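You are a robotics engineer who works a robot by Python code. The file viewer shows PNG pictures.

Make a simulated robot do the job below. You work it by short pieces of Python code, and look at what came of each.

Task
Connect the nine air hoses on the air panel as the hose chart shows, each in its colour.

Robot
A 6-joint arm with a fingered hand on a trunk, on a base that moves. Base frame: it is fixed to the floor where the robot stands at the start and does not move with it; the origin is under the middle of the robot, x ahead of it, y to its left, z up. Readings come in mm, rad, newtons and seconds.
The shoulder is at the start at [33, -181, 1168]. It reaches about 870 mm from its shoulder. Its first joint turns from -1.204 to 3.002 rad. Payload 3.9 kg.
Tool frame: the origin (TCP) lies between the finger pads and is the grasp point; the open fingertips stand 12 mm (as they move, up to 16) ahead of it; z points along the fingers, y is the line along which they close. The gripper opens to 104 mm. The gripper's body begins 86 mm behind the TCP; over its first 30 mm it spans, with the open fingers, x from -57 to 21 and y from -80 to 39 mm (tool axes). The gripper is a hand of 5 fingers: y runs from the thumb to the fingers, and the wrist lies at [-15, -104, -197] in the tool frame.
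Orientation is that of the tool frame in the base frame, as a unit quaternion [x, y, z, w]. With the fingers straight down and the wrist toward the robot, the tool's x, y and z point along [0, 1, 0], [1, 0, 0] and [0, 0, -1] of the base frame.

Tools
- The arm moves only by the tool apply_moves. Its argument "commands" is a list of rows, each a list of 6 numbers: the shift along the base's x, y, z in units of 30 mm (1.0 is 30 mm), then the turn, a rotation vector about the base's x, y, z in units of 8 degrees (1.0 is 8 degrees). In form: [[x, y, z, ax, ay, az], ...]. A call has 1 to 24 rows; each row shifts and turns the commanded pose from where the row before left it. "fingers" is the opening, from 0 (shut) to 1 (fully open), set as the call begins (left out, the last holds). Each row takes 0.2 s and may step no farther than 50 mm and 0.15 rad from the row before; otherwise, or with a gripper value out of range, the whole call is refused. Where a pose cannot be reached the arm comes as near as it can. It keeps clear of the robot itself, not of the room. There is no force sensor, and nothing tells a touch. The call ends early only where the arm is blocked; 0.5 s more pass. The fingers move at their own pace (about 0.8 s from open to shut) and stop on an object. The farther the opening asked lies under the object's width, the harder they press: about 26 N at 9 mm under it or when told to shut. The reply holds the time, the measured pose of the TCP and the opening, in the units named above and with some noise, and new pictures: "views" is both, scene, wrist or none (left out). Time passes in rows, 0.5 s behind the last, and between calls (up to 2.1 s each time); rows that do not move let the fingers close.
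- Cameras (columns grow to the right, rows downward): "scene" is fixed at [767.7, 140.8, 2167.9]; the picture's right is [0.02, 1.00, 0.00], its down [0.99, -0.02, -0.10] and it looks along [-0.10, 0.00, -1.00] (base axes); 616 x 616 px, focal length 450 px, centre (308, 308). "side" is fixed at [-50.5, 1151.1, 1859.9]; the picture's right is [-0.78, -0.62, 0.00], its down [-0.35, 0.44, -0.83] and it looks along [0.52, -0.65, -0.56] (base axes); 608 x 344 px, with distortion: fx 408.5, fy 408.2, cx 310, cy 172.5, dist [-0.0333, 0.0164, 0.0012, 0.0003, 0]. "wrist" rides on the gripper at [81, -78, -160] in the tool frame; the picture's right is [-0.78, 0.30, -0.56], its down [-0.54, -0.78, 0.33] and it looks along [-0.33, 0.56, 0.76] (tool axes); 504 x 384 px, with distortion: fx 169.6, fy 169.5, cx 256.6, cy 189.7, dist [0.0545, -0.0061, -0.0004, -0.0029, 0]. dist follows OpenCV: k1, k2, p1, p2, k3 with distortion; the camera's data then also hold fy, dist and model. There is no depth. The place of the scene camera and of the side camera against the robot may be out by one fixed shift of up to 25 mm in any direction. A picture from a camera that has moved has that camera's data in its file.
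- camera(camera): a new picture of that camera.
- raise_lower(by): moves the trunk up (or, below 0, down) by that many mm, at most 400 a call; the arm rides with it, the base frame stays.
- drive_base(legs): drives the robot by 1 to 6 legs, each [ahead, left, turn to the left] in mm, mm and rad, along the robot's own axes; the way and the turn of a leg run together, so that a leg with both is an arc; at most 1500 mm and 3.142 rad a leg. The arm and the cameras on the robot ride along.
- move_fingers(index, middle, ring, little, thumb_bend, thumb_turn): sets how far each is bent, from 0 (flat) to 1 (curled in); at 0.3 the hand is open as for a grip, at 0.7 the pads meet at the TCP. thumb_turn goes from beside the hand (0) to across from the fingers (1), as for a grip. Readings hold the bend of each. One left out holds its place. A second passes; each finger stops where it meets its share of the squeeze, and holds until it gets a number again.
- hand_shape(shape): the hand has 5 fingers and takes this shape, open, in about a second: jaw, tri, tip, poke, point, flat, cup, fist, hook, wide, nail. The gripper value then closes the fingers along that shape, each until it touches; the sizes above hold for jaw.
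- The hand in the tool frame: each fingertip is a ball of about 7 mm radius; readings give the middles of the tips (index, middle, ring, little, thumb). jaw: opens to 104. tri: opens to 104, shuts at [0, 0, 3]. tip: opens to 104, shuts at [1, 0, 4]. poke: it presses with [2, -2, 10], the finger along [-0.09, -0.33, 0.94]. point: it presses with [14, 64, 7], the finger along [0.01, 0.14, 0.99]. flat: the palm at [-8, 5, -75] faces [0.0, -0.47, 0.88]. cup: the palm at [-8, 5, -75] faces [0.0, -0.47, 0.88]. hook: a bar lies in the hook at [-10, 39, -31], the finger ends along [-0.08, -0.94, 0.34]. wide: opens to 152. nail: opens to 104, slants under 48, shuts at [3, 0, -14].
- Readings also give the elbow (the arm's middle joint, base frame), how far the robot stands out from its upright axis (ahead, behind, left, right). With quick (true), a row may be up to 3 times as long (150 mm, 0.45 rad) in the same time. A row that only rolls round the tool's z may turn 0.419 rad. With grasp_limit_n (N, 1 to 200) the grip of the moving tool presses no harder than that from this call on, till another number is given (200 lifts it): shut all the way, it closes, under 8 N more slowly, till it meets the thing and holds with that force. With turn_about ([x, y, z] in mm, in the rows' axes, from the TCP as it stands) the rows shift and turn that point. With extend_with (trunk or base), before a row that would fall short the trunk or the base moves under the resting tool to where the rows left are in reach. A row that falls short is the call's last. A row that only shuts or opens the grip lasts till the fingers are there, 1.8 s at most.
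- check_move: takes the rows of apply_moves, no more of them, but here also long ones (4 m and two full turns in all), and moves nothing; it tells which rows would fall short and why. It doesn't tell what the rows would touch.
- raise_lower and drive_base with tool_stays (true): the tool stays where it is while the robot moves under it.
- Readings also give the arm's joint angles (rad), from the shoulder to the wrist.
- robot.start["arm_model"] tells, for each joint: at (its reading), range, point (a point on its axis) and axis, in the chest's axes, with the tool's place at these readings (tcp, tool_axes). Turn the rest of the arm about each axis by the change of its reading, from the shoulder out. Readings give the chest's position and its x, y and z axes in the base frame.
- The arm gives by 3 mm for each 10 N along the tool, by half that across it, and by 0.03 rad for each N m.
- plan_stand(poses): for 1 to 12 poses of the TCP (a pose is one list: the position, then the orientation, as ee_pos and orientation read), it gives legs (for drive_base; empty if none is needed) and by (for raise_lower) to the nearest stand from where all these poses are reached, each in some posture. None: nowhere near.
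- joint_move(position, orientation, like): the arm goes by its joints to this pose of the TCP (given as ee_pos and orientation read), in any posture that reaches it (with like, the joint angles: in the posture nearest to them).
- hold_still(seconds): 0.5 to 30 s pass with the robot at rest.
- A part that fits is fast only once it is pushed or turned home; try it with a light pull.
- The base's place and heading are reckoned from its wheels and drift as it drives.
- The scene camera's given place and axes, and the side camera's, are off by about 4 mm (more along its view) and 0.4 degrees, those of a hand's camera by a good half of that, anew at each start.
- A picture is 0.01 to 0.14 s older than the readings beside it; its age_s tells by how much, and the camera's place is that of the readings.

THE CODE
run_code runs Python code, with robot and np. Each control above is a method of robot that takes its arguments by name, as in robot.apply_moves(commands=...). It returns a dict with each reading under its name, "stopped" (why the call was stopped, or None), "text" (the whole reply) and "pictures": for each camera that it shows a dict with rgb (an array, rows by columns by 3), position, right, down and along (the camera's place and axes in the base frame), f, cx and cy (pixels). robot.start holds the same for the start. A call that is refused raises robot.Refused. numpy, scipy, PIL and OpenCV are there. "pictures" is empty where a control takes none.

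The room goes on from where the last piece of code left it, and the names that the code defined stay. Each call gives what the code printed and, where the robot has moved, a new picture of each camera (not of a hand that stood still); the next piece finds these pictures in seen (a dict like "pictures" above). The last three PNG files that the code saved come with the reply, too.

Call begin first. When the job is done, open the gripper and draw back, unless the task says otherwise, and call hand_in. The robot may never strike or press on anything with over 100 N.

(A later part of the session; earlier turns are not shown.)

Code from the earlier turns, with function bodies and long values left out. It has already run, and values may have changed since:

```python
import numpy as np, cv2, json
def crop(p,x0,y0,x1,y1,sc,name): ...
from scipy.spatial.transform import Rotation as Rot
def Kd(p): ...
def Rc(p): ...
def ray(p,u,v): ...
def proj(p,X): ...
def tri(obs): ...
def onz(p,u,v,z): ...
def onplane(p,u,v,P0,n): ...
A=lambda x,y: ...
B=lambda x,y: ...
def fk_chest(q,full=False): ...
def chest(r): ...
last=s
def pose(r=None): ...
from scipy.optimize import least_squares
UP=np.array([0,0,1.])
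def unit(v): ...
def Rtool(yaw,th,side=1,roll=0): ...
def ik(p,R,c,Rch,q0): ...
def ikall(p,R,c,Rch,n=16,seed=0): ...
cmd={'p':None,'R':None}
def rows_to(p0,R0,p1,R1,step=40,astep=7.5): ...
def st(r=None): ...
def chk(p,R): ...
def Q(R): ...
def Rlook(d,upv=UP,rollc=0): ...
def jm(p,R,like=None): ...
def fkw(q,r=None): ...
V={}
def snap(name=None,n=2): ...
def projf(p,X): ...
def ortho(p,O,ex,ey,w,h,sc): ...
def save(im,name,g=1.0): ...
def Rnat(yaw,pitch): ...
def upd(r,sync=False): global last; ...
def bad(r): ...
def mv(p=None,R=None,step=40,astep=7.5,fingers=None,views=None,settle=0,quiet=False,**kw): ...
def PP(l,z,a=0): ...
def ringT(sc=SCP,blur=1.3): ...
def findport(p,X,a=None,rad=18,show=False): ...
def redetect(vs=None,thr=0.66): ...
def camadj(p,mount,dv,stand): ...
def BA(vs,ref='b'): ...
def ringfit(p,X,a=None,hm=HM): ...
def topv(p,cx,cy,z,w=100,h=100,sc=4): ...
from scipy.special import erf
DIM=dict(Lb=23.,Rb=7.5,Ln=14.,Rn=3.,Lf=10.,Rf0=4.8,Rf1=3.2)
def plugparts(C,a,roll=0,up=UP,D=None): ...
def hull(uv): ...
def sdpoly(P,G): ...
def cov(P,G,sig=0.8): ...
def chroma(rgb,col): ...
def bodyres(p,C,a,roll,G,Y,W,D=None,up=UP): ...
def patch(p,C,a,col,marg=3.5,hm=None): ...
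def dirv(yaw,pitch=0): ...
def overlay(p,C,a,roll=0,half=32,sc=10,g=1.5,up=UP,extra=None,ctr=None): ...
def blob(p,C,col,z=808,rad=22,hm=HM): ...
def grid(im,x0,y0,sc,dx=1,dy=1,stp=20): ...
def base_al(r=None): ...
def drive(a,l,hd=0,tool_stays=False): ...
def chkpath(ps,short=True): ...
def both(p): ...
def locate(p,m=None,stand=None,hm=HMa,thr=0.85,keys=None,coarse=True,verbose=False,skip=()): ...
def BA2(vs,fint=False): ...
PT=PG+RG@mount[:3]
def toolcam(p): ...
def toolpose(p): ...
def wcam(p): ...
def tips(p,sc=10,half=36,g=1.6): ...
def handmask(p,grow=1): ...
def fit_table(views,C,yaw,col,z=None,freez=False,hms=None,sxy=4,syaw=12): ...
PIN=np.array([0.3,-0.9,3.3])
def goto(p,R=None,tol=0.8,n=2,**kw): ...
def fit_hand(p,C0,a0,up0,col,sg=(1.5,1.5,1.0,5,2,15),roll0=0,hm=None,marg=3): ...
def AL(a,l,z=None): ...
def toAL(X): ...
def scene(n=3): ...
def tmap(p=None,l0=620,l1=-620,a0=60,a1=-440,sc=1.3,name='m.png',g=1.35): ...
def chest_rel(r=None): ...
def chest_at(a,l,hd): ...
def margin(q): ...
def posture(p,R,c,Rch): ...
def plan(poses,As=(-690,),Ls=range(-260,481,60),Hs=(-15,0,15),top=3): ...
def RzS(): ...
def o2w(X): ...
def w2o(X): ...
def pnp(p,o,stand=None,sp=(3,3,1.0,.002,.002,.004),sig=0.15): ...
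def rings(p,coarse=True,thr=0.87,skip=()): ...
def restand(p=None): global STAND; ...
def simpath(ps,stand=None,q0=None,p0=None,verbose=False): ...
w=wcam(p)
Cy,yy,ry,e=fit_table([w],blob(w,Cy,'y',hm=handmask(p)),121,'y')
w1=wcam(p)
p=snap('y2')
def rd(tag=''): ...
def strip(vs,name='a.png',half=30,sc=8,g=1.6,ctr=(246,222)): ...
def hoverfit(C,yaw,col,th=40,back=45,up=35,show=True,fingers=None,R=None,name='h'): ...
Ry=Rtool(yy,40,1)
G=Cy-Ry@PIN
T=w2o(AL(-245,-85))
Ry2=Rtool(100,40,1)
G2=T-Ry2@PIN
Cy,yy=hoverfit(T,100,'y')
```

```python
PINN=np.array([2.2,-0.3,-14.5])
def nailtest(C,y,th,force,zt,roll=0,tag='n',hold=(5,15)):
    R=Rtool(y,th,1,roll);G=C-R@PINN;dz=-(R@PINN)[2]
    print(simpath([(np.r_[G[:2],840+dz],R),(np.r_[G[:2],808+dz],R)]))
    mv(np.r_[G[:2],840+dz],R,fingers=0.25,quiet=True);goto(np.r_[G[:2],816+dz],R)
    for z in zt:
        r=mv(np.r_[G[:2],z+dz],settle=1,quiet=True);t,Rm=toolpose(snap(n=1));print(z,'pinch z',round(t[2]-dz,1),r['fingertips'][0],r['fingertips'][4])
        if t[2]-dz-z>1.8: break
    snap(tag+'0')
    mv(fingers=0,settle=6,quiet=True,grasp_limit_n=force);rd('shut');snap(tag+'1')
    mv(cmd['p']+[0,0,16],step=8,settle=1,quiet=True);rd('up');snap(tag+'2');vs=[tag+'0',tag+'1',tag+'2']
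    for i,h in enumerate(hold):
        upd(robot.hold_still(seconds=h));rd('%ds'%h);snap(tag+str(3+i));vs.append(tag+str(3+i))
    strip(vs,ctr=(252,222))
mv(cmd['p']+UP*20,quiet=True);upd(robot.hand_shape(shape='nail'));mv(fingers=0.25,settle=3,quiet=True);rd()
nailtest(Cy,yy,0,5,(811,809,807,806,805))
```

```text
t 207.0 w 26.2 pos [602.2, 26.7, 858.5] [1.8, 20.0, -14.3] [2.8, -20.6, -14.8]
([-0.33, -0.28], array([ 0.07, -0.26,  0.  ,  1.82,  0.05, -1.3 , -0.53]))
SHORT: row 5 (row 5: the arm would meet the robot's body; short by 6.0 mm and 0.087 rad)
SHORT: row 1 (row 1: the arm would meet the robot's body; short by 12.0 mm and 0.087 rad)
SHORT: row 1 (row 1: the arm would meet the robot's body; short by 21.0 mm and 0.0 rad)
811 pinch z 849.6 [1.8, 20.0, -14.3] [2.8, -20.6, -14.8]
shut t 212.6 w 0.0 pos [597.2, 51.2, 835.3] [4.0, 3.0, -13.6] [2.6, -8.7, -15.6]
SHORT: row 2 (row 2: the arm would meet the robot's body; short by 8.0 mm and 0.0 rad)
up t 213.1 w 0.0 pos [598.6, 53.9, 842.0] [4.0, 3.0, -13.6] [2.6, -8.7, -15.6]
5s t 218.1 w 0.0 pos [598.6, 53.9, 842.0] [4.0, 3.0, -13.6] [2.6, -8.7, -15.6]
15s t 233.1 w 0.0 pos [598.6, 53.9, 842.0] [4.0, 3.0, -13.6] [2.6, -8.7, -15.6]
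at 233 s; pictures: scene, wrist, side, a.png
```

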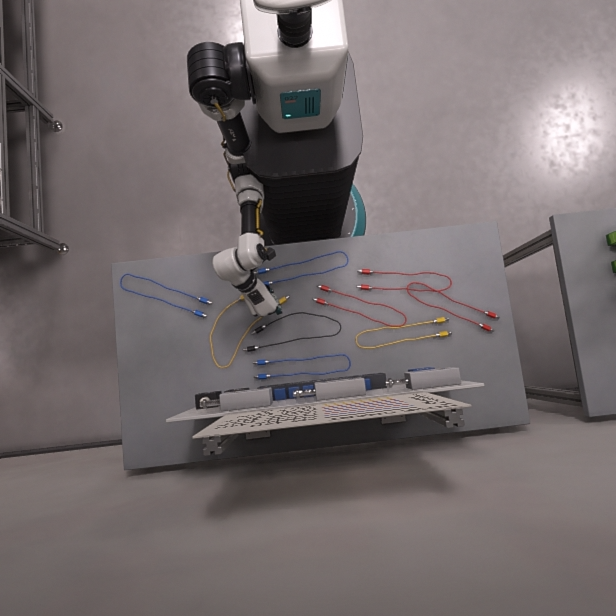

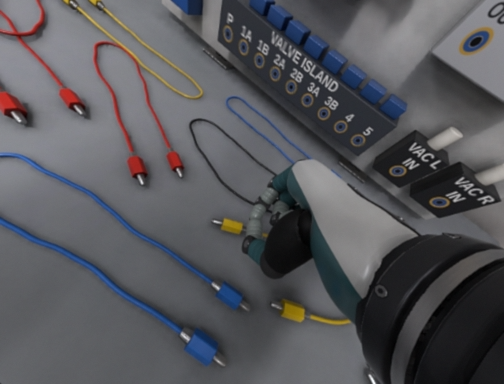

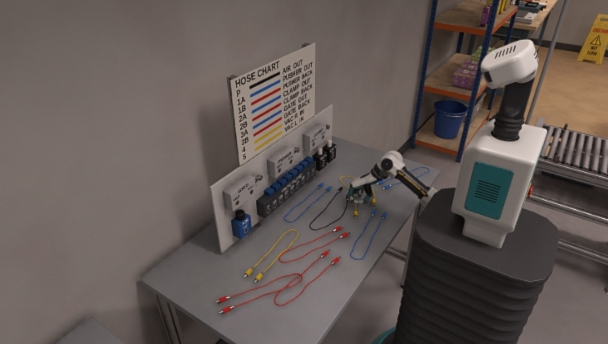

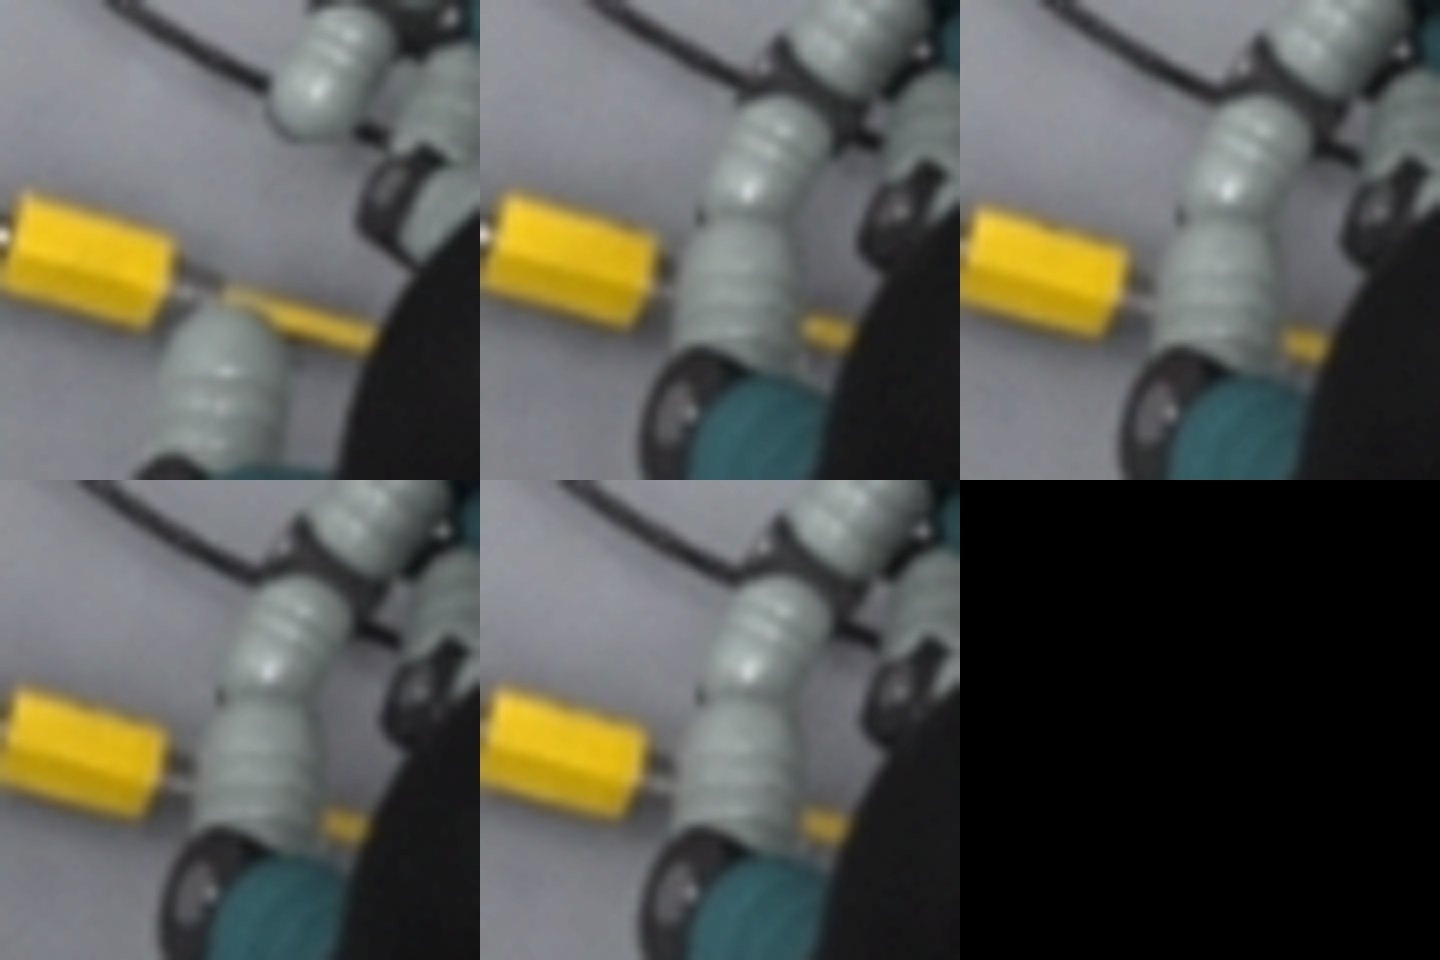

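```python
_mv=mv
def mv(*a,ok=False,**k):
    r=_mv(*a,**k)
    if bad(r) and not ok: raise RuntimeError('move fell short or was stopped')
    return r
def margin(q):
    p,R,P=fk_chest(q,True);cam=p+R@PT;A_,B_=P[4],P[5];t=np.clip((cam-A_)@(B_-A_)/((B_-A_)@(B_-A_)),0,1);dc=np.linalg.norm(cam-A_-t*(B_-A_))
    lo=np.interp(q[0],[-0.1,0.05,0.3,0.65],[0.08,0.0,-0.15,-0.25])
    return min((q[1]-lo)/0.15,(1.25-q[1])/0.3,(q[3]-0.35)/0.35,(2.45-q[3])/0.3,(-q[5]-0.15)/0.25,(1.98+q[5])/0.25,(2.95-abs(q[6]))/0.3,(2.8-abs(q[4]))/0.3,(dc-62)/15)
print(last['joint angles'])
mv(cmd['p']+[10,-40,60],Rtool(115,20,1),fingers=0.25)
drive(-720,110);restand();Cy=w2o(AL(-245.4,-86.7))
Cy,yy=hoverfit(Cy,122,'y',th=20,show=False,up=25)
nailtest(Cy,yy,0,5,(811,809,807,806,805))
```

```text
[0.103, -0.075, 0.0, 1.943, 0.349, -1.443, -0.199]
  pose off by [-1.1 -2.8 -1.6] 0.2 deg
base a,l,hd [-718.3  108.6    0.4]
stand [-1.9585  1.3559  0.0051] rings 13 rms 0.09 dz 0.4
plug [592.65  68.7  805.3 ] [-244.02  -86.69  805.3 ] yaw 122.8 roll -8.4 e 1.32
([0.93, 0.82], array([ 0.15,  0.06,  0.  ,  1.74,  0.35, -1.29, -0.47]))
811 pinch z 811.4 [2.2, 20.1, -13.5] [1.8, -21.3, -14.7]
809 pinch z 809.3 [2.2, 20.1, -13.5] [1.8, -21.3, -14.7]
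807 pinch z 808.1 [1.7, 20.1, -13.9] [1.8, -21.3, -14.7]
806 pinch z 808.1 [1.7, 20.1, -13.9] [1.8, -21.3, -14.7]
shut t 243.8 w 10.2 pos [591.8, 66.6, 793.9] [2.9, 12.3, -14.1] [3.5, -13.7, -14.5]
up t 244.6 w 10.5 pos [592.6, 65.3, 807.6] [2.9, 12.3, -14.1] [3.5, -13.7, -14.5]
5s t 249.8 w 10.5 pos [592.7, 65.2, 807.6] [2.9, 12.3, -14.1] [3.5, -13.7, -14.5]
15s t 264.8 w 10.3 pos [592.7, 65.2, 807.6] [2.9, 12.3, -14.1] [1.4, -14.4, -14.4]
at 265 s; pictures: scene, wrist, side, a.png
```

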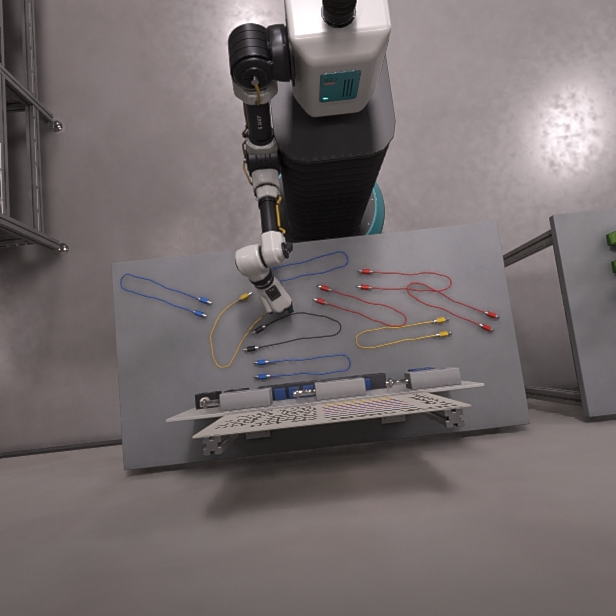

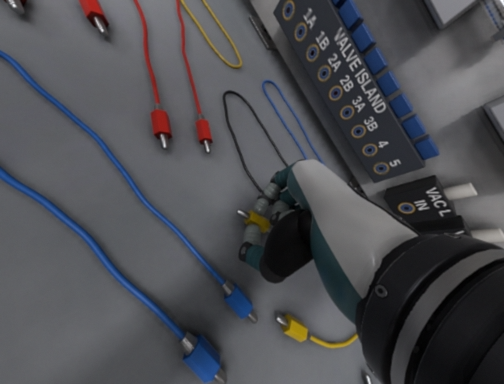

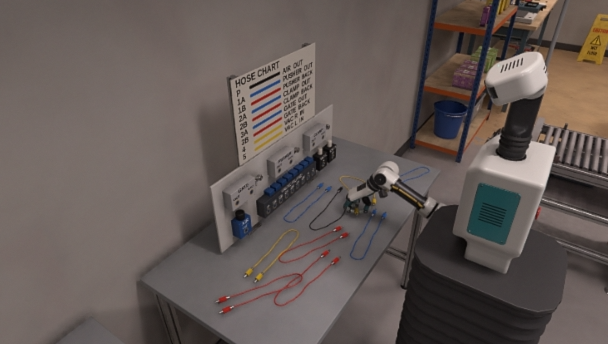

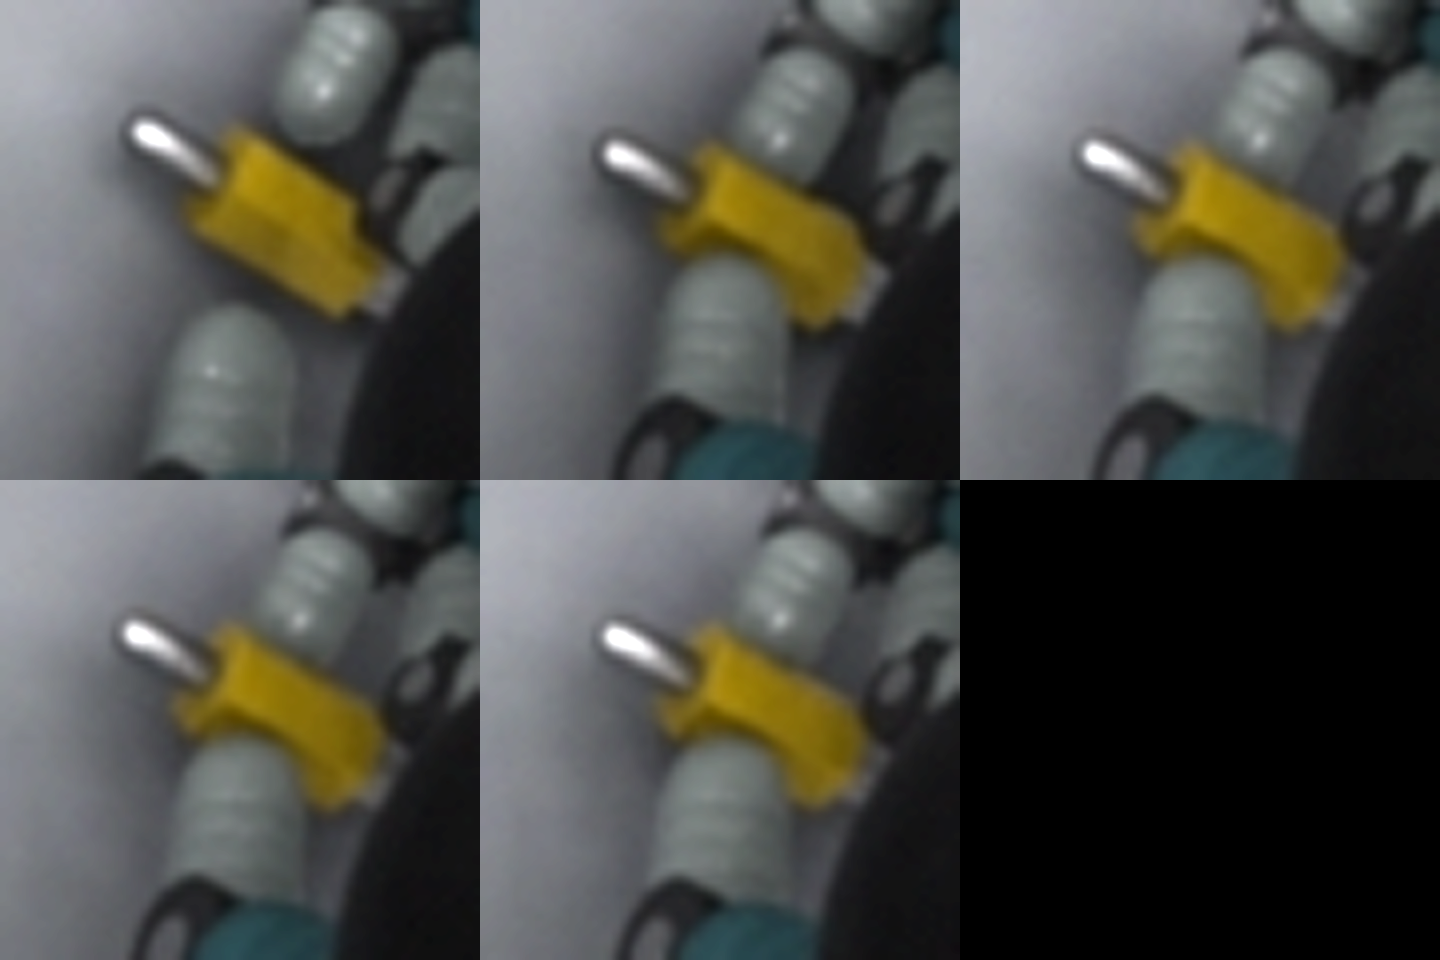

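```python
vs=['n4']
for f in (10,18,26):
    mv(fingers=0,settle=5,quiet=True,grasp_limit_n=f);rd('F%d'%f);snap('f%da'%f)
    upd(robot.hold_still(seconds=8));rd('   +8s');snap('f%db'%f);vs+=['f%db'%f]
    if last['width']<6: break
strip(vs,ctr=(252,222))
```

```text
F10 t 266.2 w 8.8 pos [592.7, 65.2, 807.6] [4.2, 9.6, -14.2] [2.8, -14.9, -14.1]
   +8s t 274.2 w 8.7 pos [592.7, 65.2, 807.6] [3.2, 11.5, -14.0] [3.5, -14.2, -14.8]
F18 t 275.6 w 6.5 pos [592.7, 65.3, 807.5] [3.0, 9.5, -13.6] [4.3, -11.8, -16.1]
   +8s t 283.6 w 7.3 pos [592.7, 65.2, 807.6] [3.6, 9.5, -14.0] [2.8, -14.8, -15.1]
F26 t 284.9 w 7.1 pos [592.7, 65.2, 807.6] [4.3, 10.4, -14.2] [1.4, -13.3, -15.5]
   +8s t 292.9 w 7.1 pos [592.7, 65.2, 807.6] [3.2, 7.9, -13.8] [3.7, -13.0, -15.6]
at 293 s; pictures: scene, wrist, side, a.png
```

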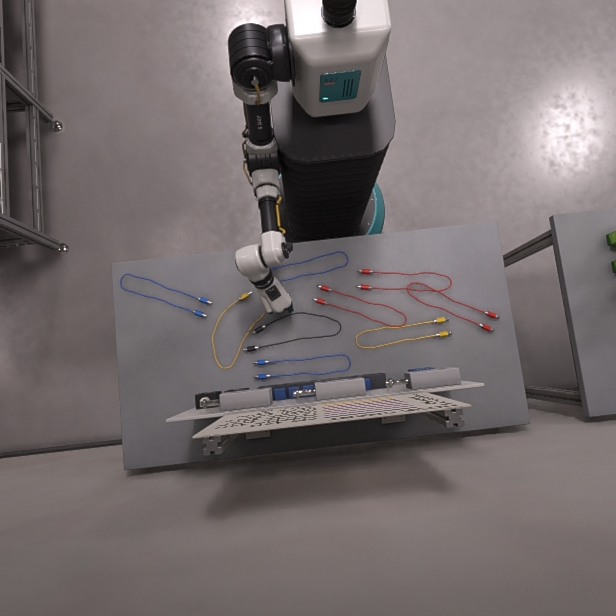

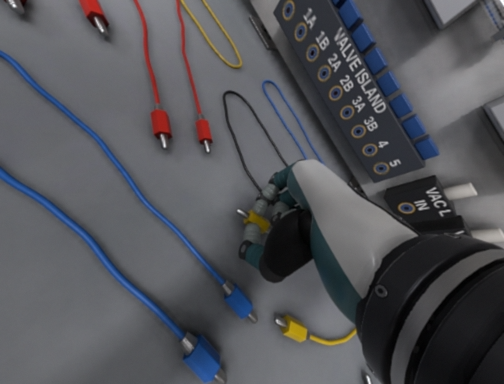

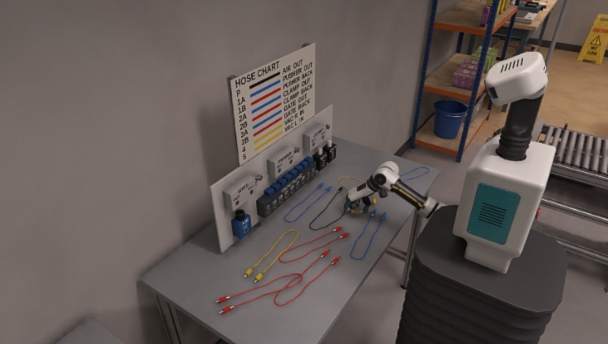

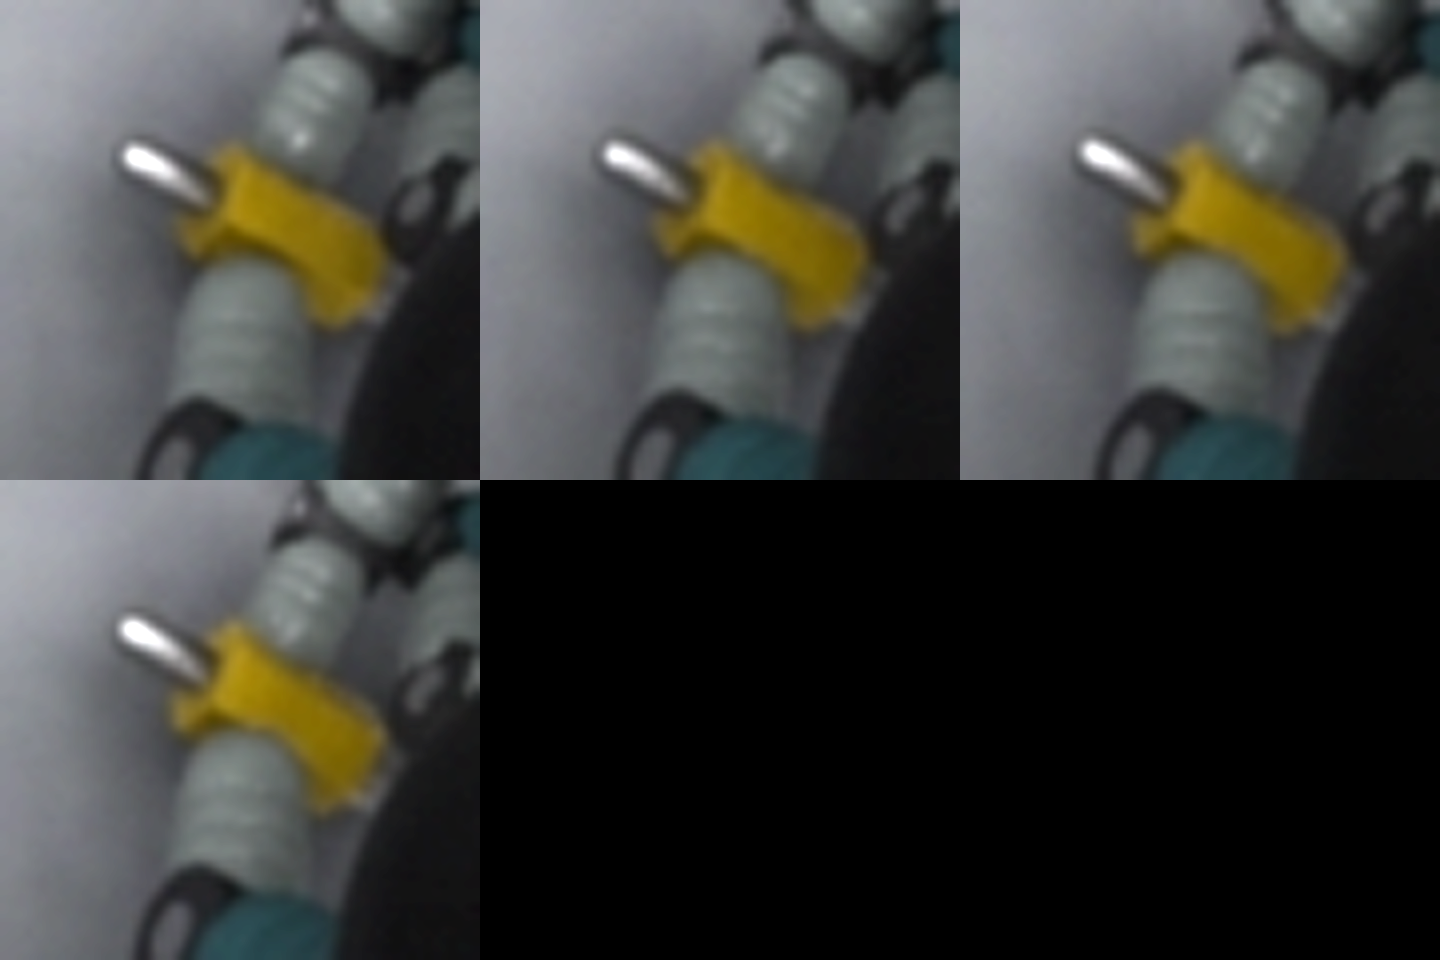

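```python
print(last['fingertips'],last['bend'])
mv(cmd['p']-UP*13,step=5,settle=1,quiet=True);rd();mv(fingers=0.25,settle=3,quiet=True);mv(cmd['p']+UP*35,quiet=True)
r=upd(robot.move_fingers(middle=1,ring=1,little=1));print(r['fingertips'],r['bend'],r['width'],r['shape'])
Cy,yy=hoverfit(Cy,122,'y',th=32,show=False,up=25);print(last['fingertips'],last['bend'])
def nailtest(C,y,th,force,zt,roll=0,tag='n',hold=(5,15),back=0):
    R=Rtool(y,th,1,roll);G=C-dirv(y)*back-R@PINN;dz=-(R@PINN)[2]
    mv(np.r_[G[:2],835+dz],R,quiet=True);goto(np.r_[G[:2],816+dz],R)
    for z in zt:
        r=mv(np.r_[G[:2],z+dz],settle=1,quiet=True);t,Rm=toolpose(snap(n=1));print(z,'pinch z',round(t[2]-dz,1),r['fingertips'],np.degrees(Rot.from_matrix(Rm@R.T).as_rotvec()))
        if t[2]-dz-z>1.8: break
    snap(tag+'0')
    mv(fingers=0,settle=6,quiet=True,grasp_limit_n=force);rd('shut');snap(tag+'1');print(last['fingertips'])
    mv(cmd['p']+[0,0,16],step=8,settle=1,quiet=True);rd('up');snap(tag+'2');vs=[tag+'0',tag+'1',tag+'2']
    for i,h in enumerate(hold):
        upd(robot.hold_still(seconds=h));rd('%ds'%h);snap(tag+str(3+i));vs.append(tag+str(3+i))
    strip(vs,ctr=(252,222))
nailtest(Cy,yy,32,5,(811,809,808,807,806),back=4)
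```

```text
[[3.2, 7.9, -13.8], [-8.5, -1.8, -59.0], [-24.7, -4.7, -65.1], [-37.1, -5.2, -71.1], [3.7, -13.0, -15.6]] [0.75, 1.0, 1.0, 1.0, 0.5, 1.0]
 t 293.8 w 7.1 pos [592.1, 65.6, 795.8] [3.2, 7.9, -13.8] [3.7, -13.0, -15.6]
[[2.4, 19.4, -13.8], [-10.8, -7.6, -57.7], [-24.7, -10.3, -63.3], [-36.3, -10.5, -67.2], [2.4, -20.6, -14.9]] [0.71, 1.0, 1.0, 1.0, 0.5, 1.0] 26.6 fingers
plug [591.23  68.37 805.3 ] [-245.46  -86.89  805.3 ] yaw 126.4 roll -10.2 e 1.27
[[2.4, 19.4, -13.8], [-10.8, -7.6, -57.7], [-24.7, -10.3, -63.3], [-36.3, -10.5, -67.2], [2.4, -20.6, -14.9]] [0.71, 1.0, 1.0, 1.0, 0.5, 1.0]
811 pinch z 811.8 [[2.4, 19.4, -13.8], [-10.8, -7.6, -57.7], [-24.7, -10.3, -63.3], [-36.3, -10.5, -67.2], [2.4, -20.6, -14.9]] [-0.04  0.05  0.03]
809 pinch z 809.1 [[2.4, 19.4, -13.8], [-10.8, -7.6, -57.7], [-24.7, -10.3, -63.3], [-36.3, -10.5, -67.2], [2.4, -20.6, -14.9]] [-0.02  0.02  0.04]
808 pinch z 808.7 [[2.4, 19.4, -13.8], [-10.8, -7.6, -57.7], [-24.7, -10.3, -63.3], [-36.3, -10.5, -67.2], [2.4, -20.6, -14.9]] [-0.    0.07  0.02]
807 pinch z 807.8 [[2.4, 19.4, -13.8], [-10.8, -7.6, -57.7], [-24.7, -10.3, -63.3], [-36.3, -10.5, -67.2], [2.4, -20.6, -14.9]] [-0.1   0.05  0.05]
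806 pinch z 808.1 [[2.4, 19.4, -13.8], [-10.8, -7.6, -57.7], [-24.7, -10.3, -63.3], [-36.3, -10.5, -67.2], [2.4, -20.6, -14.9]] [ 0.03  0.01 -0.01]
shut t 306.7 w 10.9 pos [590.9, 72.5, 794.0] [3.3, 11.9, -13.7] [3.4, -13.9, -15.2]
[[3.3, 11.9, -13.7], [-7.2, -4.9, -56.0], [-24.4, -6.8, -62.9], [-35.9, -6.6, -68.5], [3.4, -13.9, -15.2]]
up t 307.9 w 11.4 pos [589.0, 70.6, 809.0] [3.3, 11.9, -13.7] [2.4, -14.8, -15.3]
5s t 312.9 w 11.1 pos [588.9, 70.6, 809.0] [3.3, 11.9, -13.7] [2.4, -14.8, -15.3]
15s t 327.9 w 11.1 pos [588.9, 70.6, 809.0] [3.3, 11.9, -13.7] [2.4, -14.8, -15.3]
at 328 s; pictures: scene, wrist, side, a.png
```

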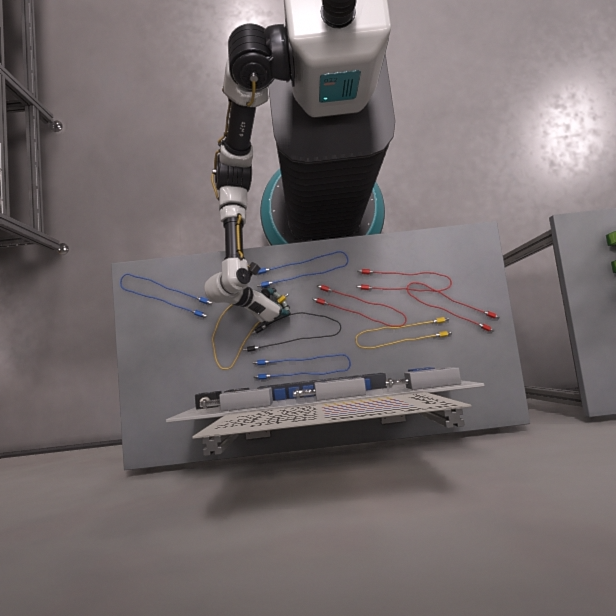

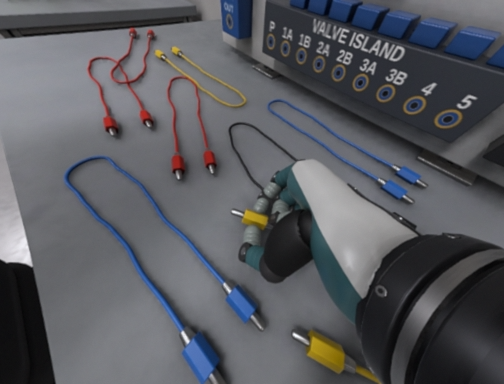

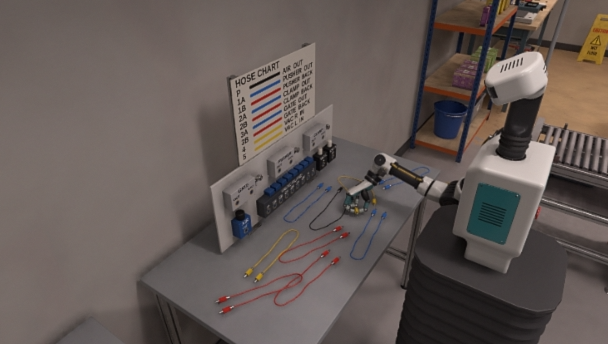

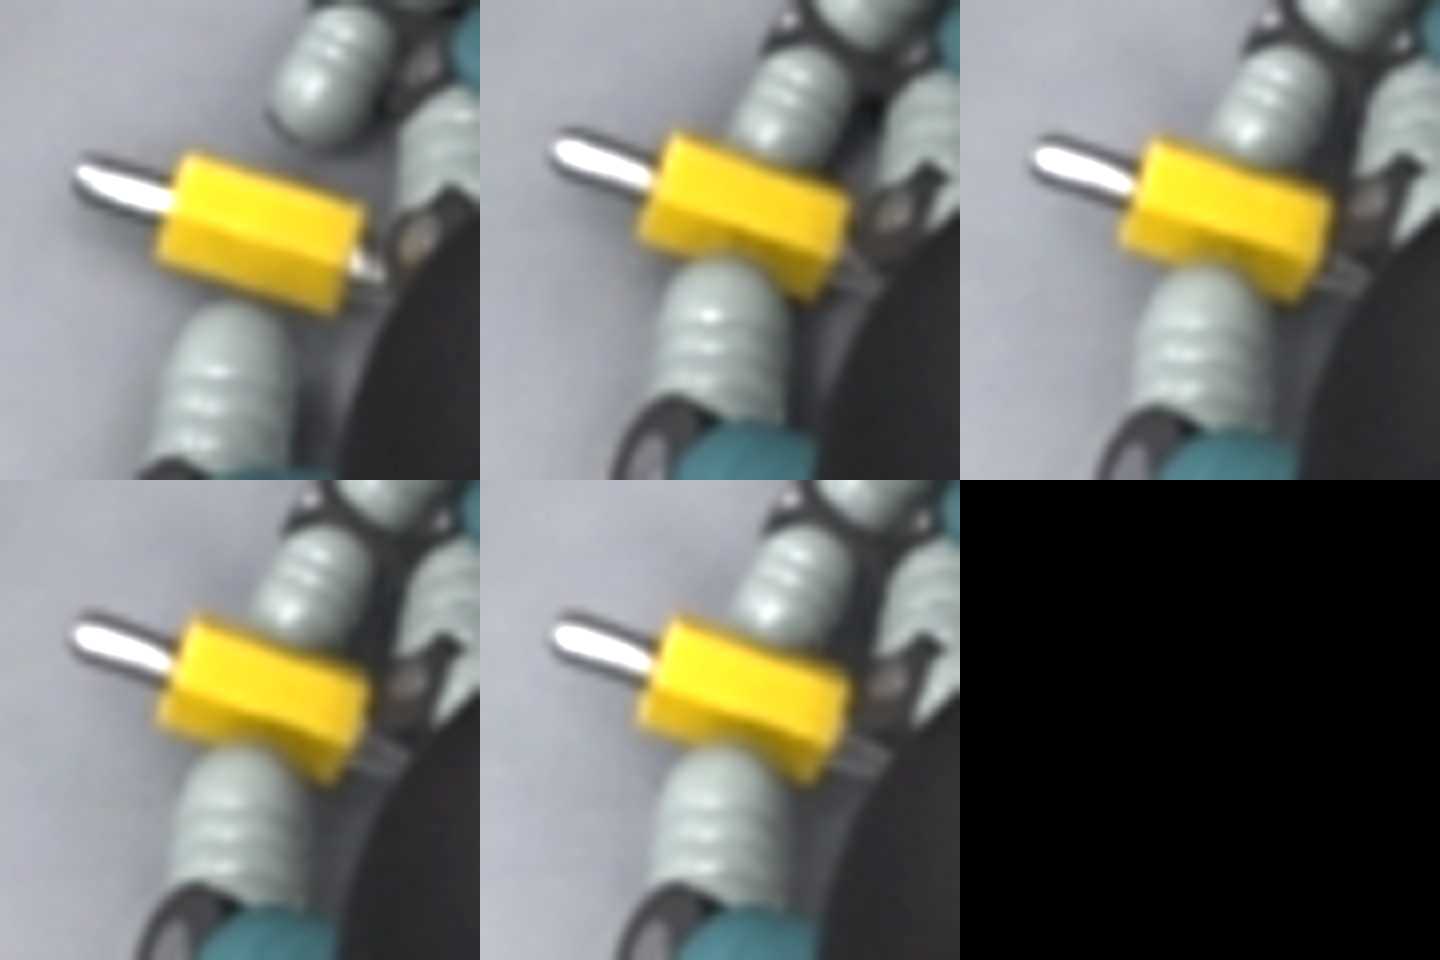

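```python
def capsule(m,q,A_,B_,r,grow):
    for t in np.linspace(0,1,8):
        X=A_+(B_-A_)*t;uv=projf(q,X[None])[0];rp=r*q['f']/((X-q['position'])@q['along'])*1.03+grow
        cv2.circle(m,tuple(int(round(v*16)) for v in uv),int(rp*16),1,-1,8,4)
def handmask(p,grow=1):
    m=np.zeros((384,504),np.uint8);q=toolcam(p);ft=np.array(p['rd']['fingertips'],float);nail=ft[4][2]<-7
    if nail:
        cv2.fillPoly(m,[np.array([(270,200),(272,176),(290,162),(305,152),(325,157),(365,188),(425,226),(504,226),(504,384),(355,384),(348,330),(322,298),(305,262),(278,286),(258,274),(262,240),(270,222),(266,212)])],1)
        it=np.array([2.8,ft[0][1],-14]);th=np.array([2.6,ft[4][1],-15])
        capsule(m,q,it,it+[2,19,-5],7,grow);capsule(m,q,it+[2,19,-5],it+[5,37,-27],7.5,grow)
        capsule(m,q,th,th+[0,-23,-7],8.3,grow);capsule(m,q,th+[0,-23,-7],th+[3,-28,-40],9.5,grow)
        return m
    ui=projf(q,np.array([ft[0]]))[0];ut=projf(q,np.array([ft[4]]))[0]
    cv2.fillPoly(m,[np.array([(268,200),(268,184),(290,162),(305,152),(325,157),(365,188),(425,226),(504,226),(504,384),(355,384),(348,330),(322,298),(305,262),(268,275),(256,262),(258,238),(266,222)])],1)
    S=16;I=lambda x:tuple(int(round(v*S)) for v in x)
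    cv2.circle(m,I(ui),int((6.5+grow)*S),1,-1,8,4);cv2.line(m,I(ui+[4,-6]),I((278,186)),1,int(16+2*grow),8,4)
    cv2.circle(m,I(ut),int((7.3+grow)*S),1,-1,8,4);cv2.line(m,I(ut+[3,6]),I(ut+[26,7]),1,int(18+2*grow),8,4)
    return m
mv(fingers=0,settle=5,quiet=True,grasp_limit_n=14);rd('14N');snap('n5',3)
t2,R2=toolpose(V['n1']);C0=R2.T@(Cy-t2);a0=R2.T@dirv(yy);u0=R2.T@UP;print(C0,a0,u0)
ims=[]
for v in ('n0','n1','n2','n5'):
    for sg in ((3,3,0.7,5,0.5,6),(3,3,3,6,8,15)):
        C,a,ro,x,cost=fit_hand(V[v],C0,a0,u0,'y',sg=sg);print(v,'d',x,'cost',round(cost),'nose',C+a*25.8)
    im=overlay(toolcam(V[v]),C,a,ro,half=25,sc=14,g=1.5,up=u0,ctr=(250,218));hm=handmask(V[v],0.5)[218-25:218+25,250-25:250+25]
    im[cv2.resize(hm,None,fx=14,fy=14,interpolation=0)>0,1]//=2;ims.append(im)
save(np.vstack([np.hstack(ims[:2]),np.hstack(ims[2:])]),'a.png')
```

```text
14N t 329.2 w 10.5 pos [588.9, 70.6, 809.0] [3.3, 11.9, -13.7] [2.3, -14.4, -15.3]
[  3.21  -1.91 -11.54] [0.85 0.   0.53] [ 0.53  0.   -0.85]
n0 d [ 1.27 -0.07 -0.61  0.57 -0.23 -2.07] cost 418 nose [25.78 -2.08  3.43]
n0 d [ 1.79 -1.11 -2.23  1.6   1.95 -9.08] cost 330 nose [25.86 -1.49  4.23]
n1 d [  1.87  -3.24  -0.01   4.19   2.   -14.59] cost 270 nose [27.06 -0.53  2.33]
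n1 d [  2.07  -3.06   0.25   4.61   4.58 -13.99] cost 264 nose [27.92 -0.89  1.2 ]
n2 d [ 0.76 -0.67  2.8  -1.1   0.42 -9.45] cost 371 nose [27.31 -0.72  0.01]
n2 d [  1.69  -1.65   1.39   4.35   6.94 -12.32] cost 314 nose [28.68 -2.18 -0.92]
n5 d [  1.48  -2.7    1.75   3.1    2.   -14.59] cost 339 nose [27.69 -0.58  0.65]
n5 d [  1.76  -2.53   2.12   4.55   5.17 -14.68] cost 332 nose [28.77 -1.39 -0.79]
at 329 s; pictures: scene, wrist, side, a.png
```

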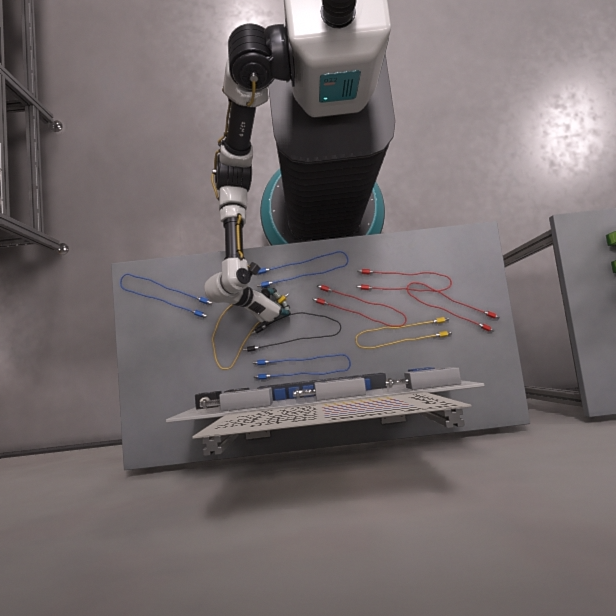

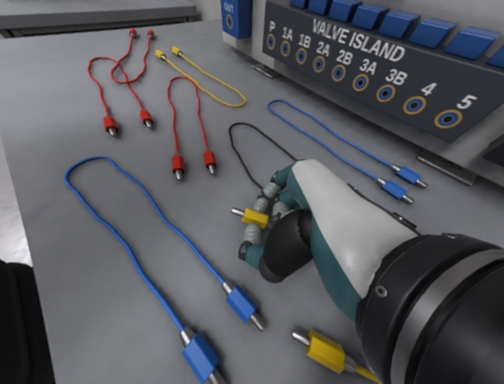

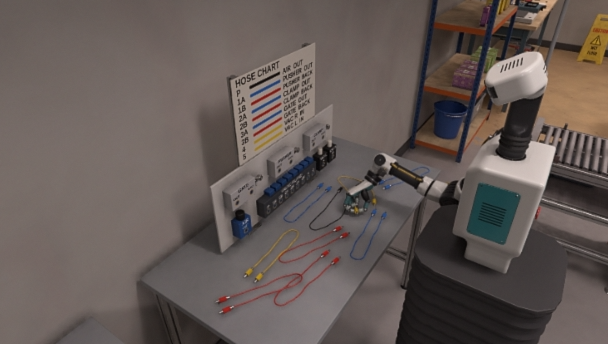

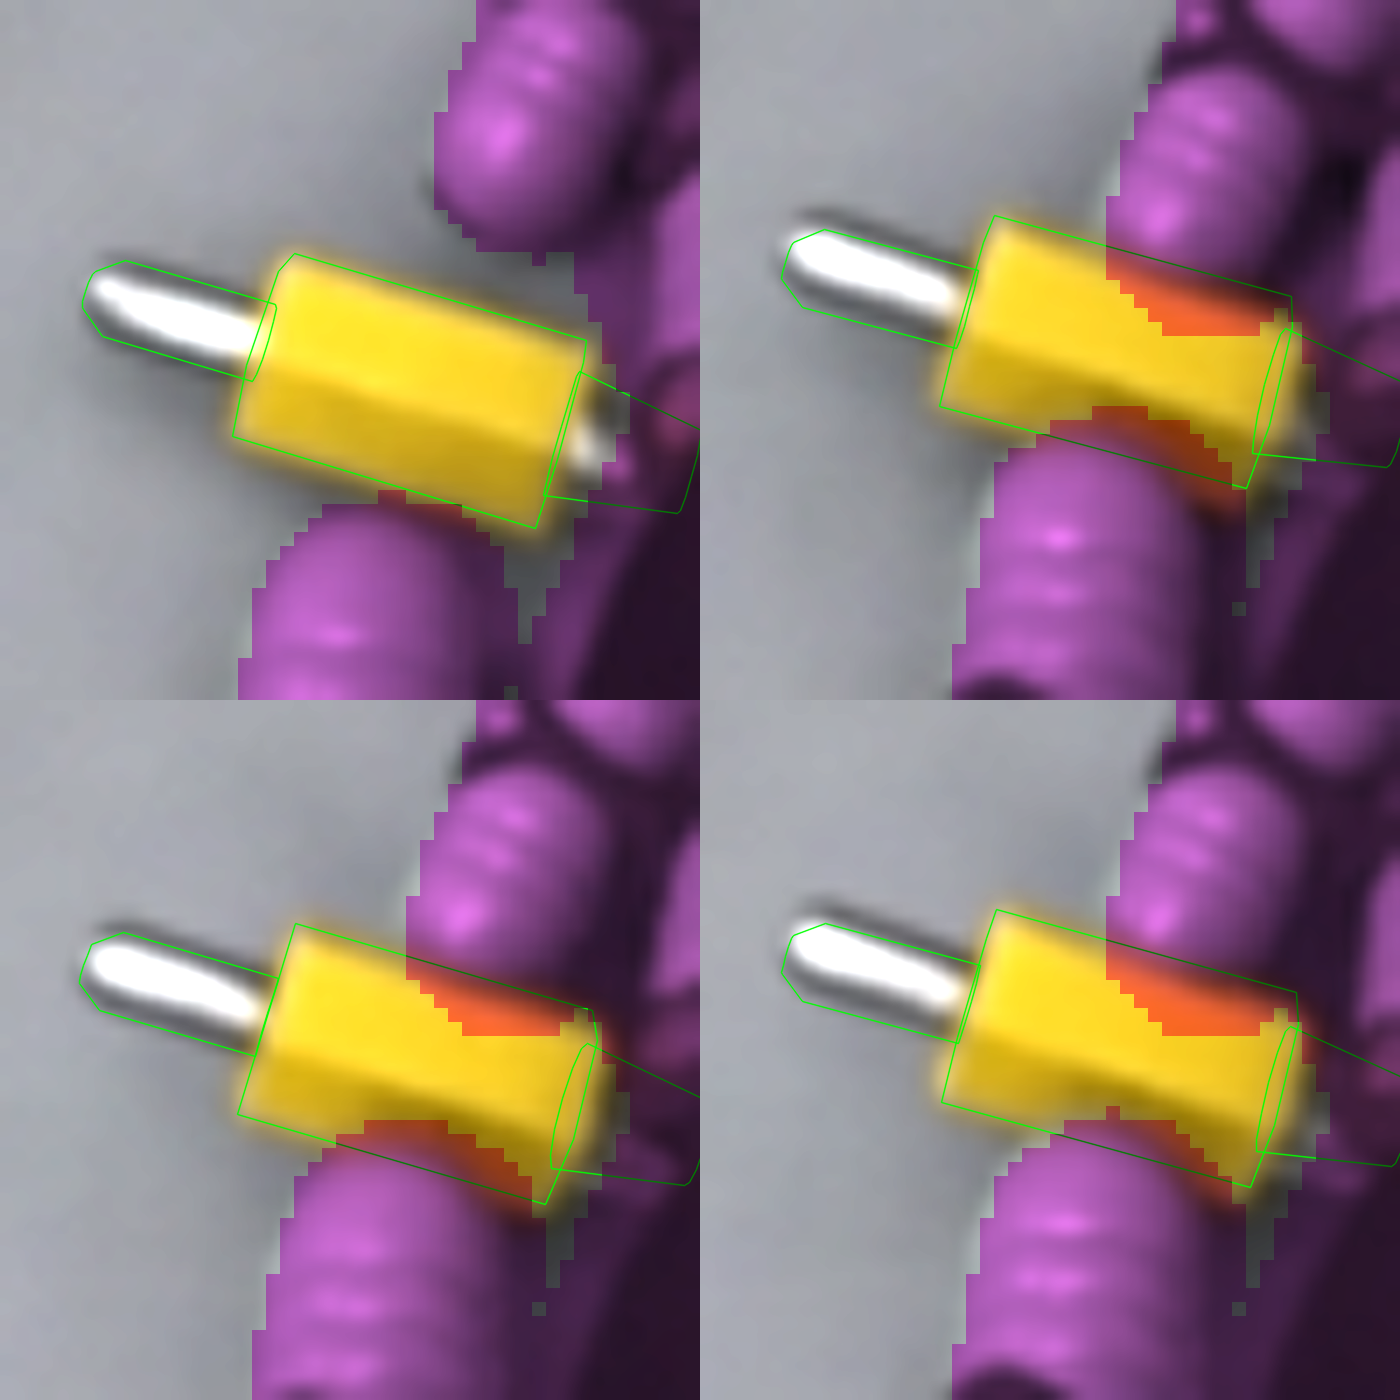

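```python
PSF=dict(sl=0.7,k=0.4,s2=1.4,sc=1.2)
def covs(sd,P=None):
    P=P or PSF;g=lambda s:0.5*(1-erf(sd/(s*1.414)))
    return np.stack([(1+P['k'])*g(P['sl'])-P['k']*g(P['s2']),g(P['sc'])])
def nosepts(C,a,u,s_,D):
    h=D['Lb']/2;an=np.arange(12)*np.pi/6;cs=np.cos(an)[:,None]*s_+np.sin(an)[:,None]*u;R=D['Rn'];rc=D.get('Rc',2.0)
    return np.vstack([C+a*h+R*cs]+[C+a*(h+D['Ln']-rc+rc*np.sin(t))+(R-rc+rc*np.cos(t))*cs for t in (0,0.5,1.0,1.5)])
def fullres(p,C,a,roll,G,Y,up=UP,D=None,P=None,wn=1.0,ret=False):
    D=D or DIM;a=unit(a);u=unit(up-a*(up@a));s_=np.cross(u,a);F,Bk,_,fer=plugparts(C,a,roll,up,D);o=p['position'];h=D['Lb']/2;t=(o-C)@a
    uF,uB=projf(p,F),projf(p,Bk);al=covs(sdpoly(hull(np.vstack([uF,uB])),G),P)
    cn=covs(sdpoly(hull(projf(p,nosepts(C,a,u,s_,D))),G),P);cf=covs(sdpoly(hull(projf(p,fer)),G),P)
    if t>h: al=al*(1-np.clip(cn,0,1))
    else: cn=cn*(1-np.clip(al,0,1))
    if t<-h: al=al*(1-np.clip(cf,0,1))
    else: cf=cf*(1-np.clip(al,0,1))
    fs=[]
    for i in range(6):
        j=(i+1)%6;m=(F[i]+F[j]+Bk[i]+Bk[j])/4;c_=unit(m-C)@unit(o-m)
        if c_>0.02: fs.append(cov(hull(np.array([uF[i],uF[j],uB[j],uB[i]])),G,0.7)*np.clip(c_/0.3,0,1)**2)
    if t>h+10: fs.append(cov(hull(uF),G,0.7)*min(1,(t-h-10)/40))
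    if t<-h-10: fs.append(cov(hull(uB),G,0.7)*min(1,(-t-h-10)/40))
    fs=np.array(fs).T+1e-4;fs=fs/fs.sum(1,keepdims=True)
    u0,u1=projf(p,np.array([C,C+a*(h+D['Ln'])]));L=np.linalg.norm(u1-u0);e=(u1-u0)/L;S=(G-u0)@e/L;T=(G-u0)@[-e[1],e[0]]
    rp=D['Rn']*p['f']/((C-o)@p['along']);NB=np.stack([np.exp(-((T/rp-c)/0.42)**2) for c in (-1,-.5,0,.5,1)],1)+1e-6;NB/=NB.sum(1,keepdims=True)
    tipw=np.clip((S-0.8)/0.2,0,1)[:,None];out=[];mod=[]
    for ch in (0,1):
        bg=1-al[ch]-cn[ch]-cf[ch];x=S-0.3;y=T/12
        cols=[al[ch],al[ch][:,None]*fs,(al[ch]*S)[:,None]*fs,cn[ch],cn[ch][:,None]*NB,cn[ch][:,None]*NB*tipw,cf[ch],cf[ch][:,None]*NB,bg,bg[:,None]*np.c_[x,y,x*x,y*y,x*y]]
        lam=np.concatenate([[1e-4],np.full(fs.shape[1],.1),np.full(fs.shape[1],1.),[1e-3],np.full(5,.01 if ch==0 else 5),np.full(5,.3 if ch==0 else 5),[1e-2],np.full(5,.05 if ch==0 else 5),[1e-4],np.full(5,.02)])
        A_=np.column_stack(cols);y_=Y[:,ch];w=np.ones(len(G))
        if ch==0: w=1/(1+1.0*np.clip(cn[0],0,1)+2*np.clip(cf[0],0,1))
        Aw=A_*w[:,None];co=np.linalg.solve(Aw.T@Aw+np.diag(lam),Aw.T@(y_*w));mod.append(A_@co);out.append((mod[-1]-y_)*w/(4 if ch==0 else 5))
    return mod if ret else np.concatenate(out)
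def patch2(p,C,a,col,marg=3.0,hm=None,up=UP):
    F,Bk,nose,fer=plugparts(C,a,0,up);P=hull(projf(p,np.vstack([F,Bk])));N=hull(projf(p,nose));Al=np.vstack([P,N])
    x0,y0=np.floor(Al.min(0)-marg-1).astype(int);x1,y1=np.ceil(Al.max(0)+marg+2).astype(int)
    gx,gy=np.meshgrid(np.arange(max(x0,0),min(x1,504)),np.arange(max(y0,0),min(y1,384)));G=np.c_[gx.ravel(),gy.ravel()]
    k=np.minimum(sdpoly(P,G.astype(float)),sdpoly(N,G.astype(float)))<marg
    if hm is not None: k&=hm[G[:,1],G[:,0]]==0
    G=G[k];px=p['rgb'][G[:,1],G[:,0]].astype(float)
    return G.astype(float),np.c_[px@[.3,.59,.11],chroma(px,col) if col!='k' else 0*px[:,0]]
sets=[(['y0','y1','y2'],[636.8,-33,805.3],120.6),(['h','n0'],[591.2,68.4,805.3],126.4)]
for vs,C_,y_ in sets:
    ws=[wcam(V[v]) for v in vs];x0=np.r_[C_,y_,0,0,23.6,7.5,14,3,.7,.4,1.2,np.zeros(2*len(vs))];sg=np.r_[2,2,2,4,2,8,1.5,1,1.5,.5,.3,.4,.4,np.full(2*len(vs),.5)];x=x0.copy()
    for it in range(2):
        pt=[patch2(w,x[:3],dirv(x[3]),'y',3,handmask(V[v],1)) for w,v in zip(ws,vs)]
        def f(d):
            x=x0+d*sg;D=dict(DIM,Lb=x[6],Rb=x[7],Ln=x[8],Rn=x[9]);P=dict(sl=max(x[10],.3),k=x[11],s2=1.5,sc=max(x[12],.3))
            return np.concatenate([fullres(w,x[:3]+np.r_[x[13+2*i:15+2*i],0],dirv(x[3],x[4]),np.radians(x[5]),*q,D=D,P=P) for i,(w,q) in enumerate(zip(ws,pt))]+[d])
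        r_=least_squares(f,(x-x0)/sg,bounds=(-3,3),loss='soft_l1',max_nfev=25);x=x0+r_.x*sg
    print(vs,x,np.std(r_.fun))
```

```text
['y0', 'y1', 'y2'] [636.81 -33.23 804.9  119.96  -1.33  -2.95  23.97   7.68  12.71   4.5    0.66  -0.21   1.39   0.08  -0.07   0.    -0.31  -0.08   0.41] 0.8493297870426437
['h', 'n0'] [590.78  67.55 807.12 125.7   -1.53  -3.95  23.85   7.61  12.78   4.5    0.61  -0.32   1.4    0.24  -0.31  -0.28   0.23] 0.8230570412210475
at 329 s; pictures: none, as the robot has not moved
```

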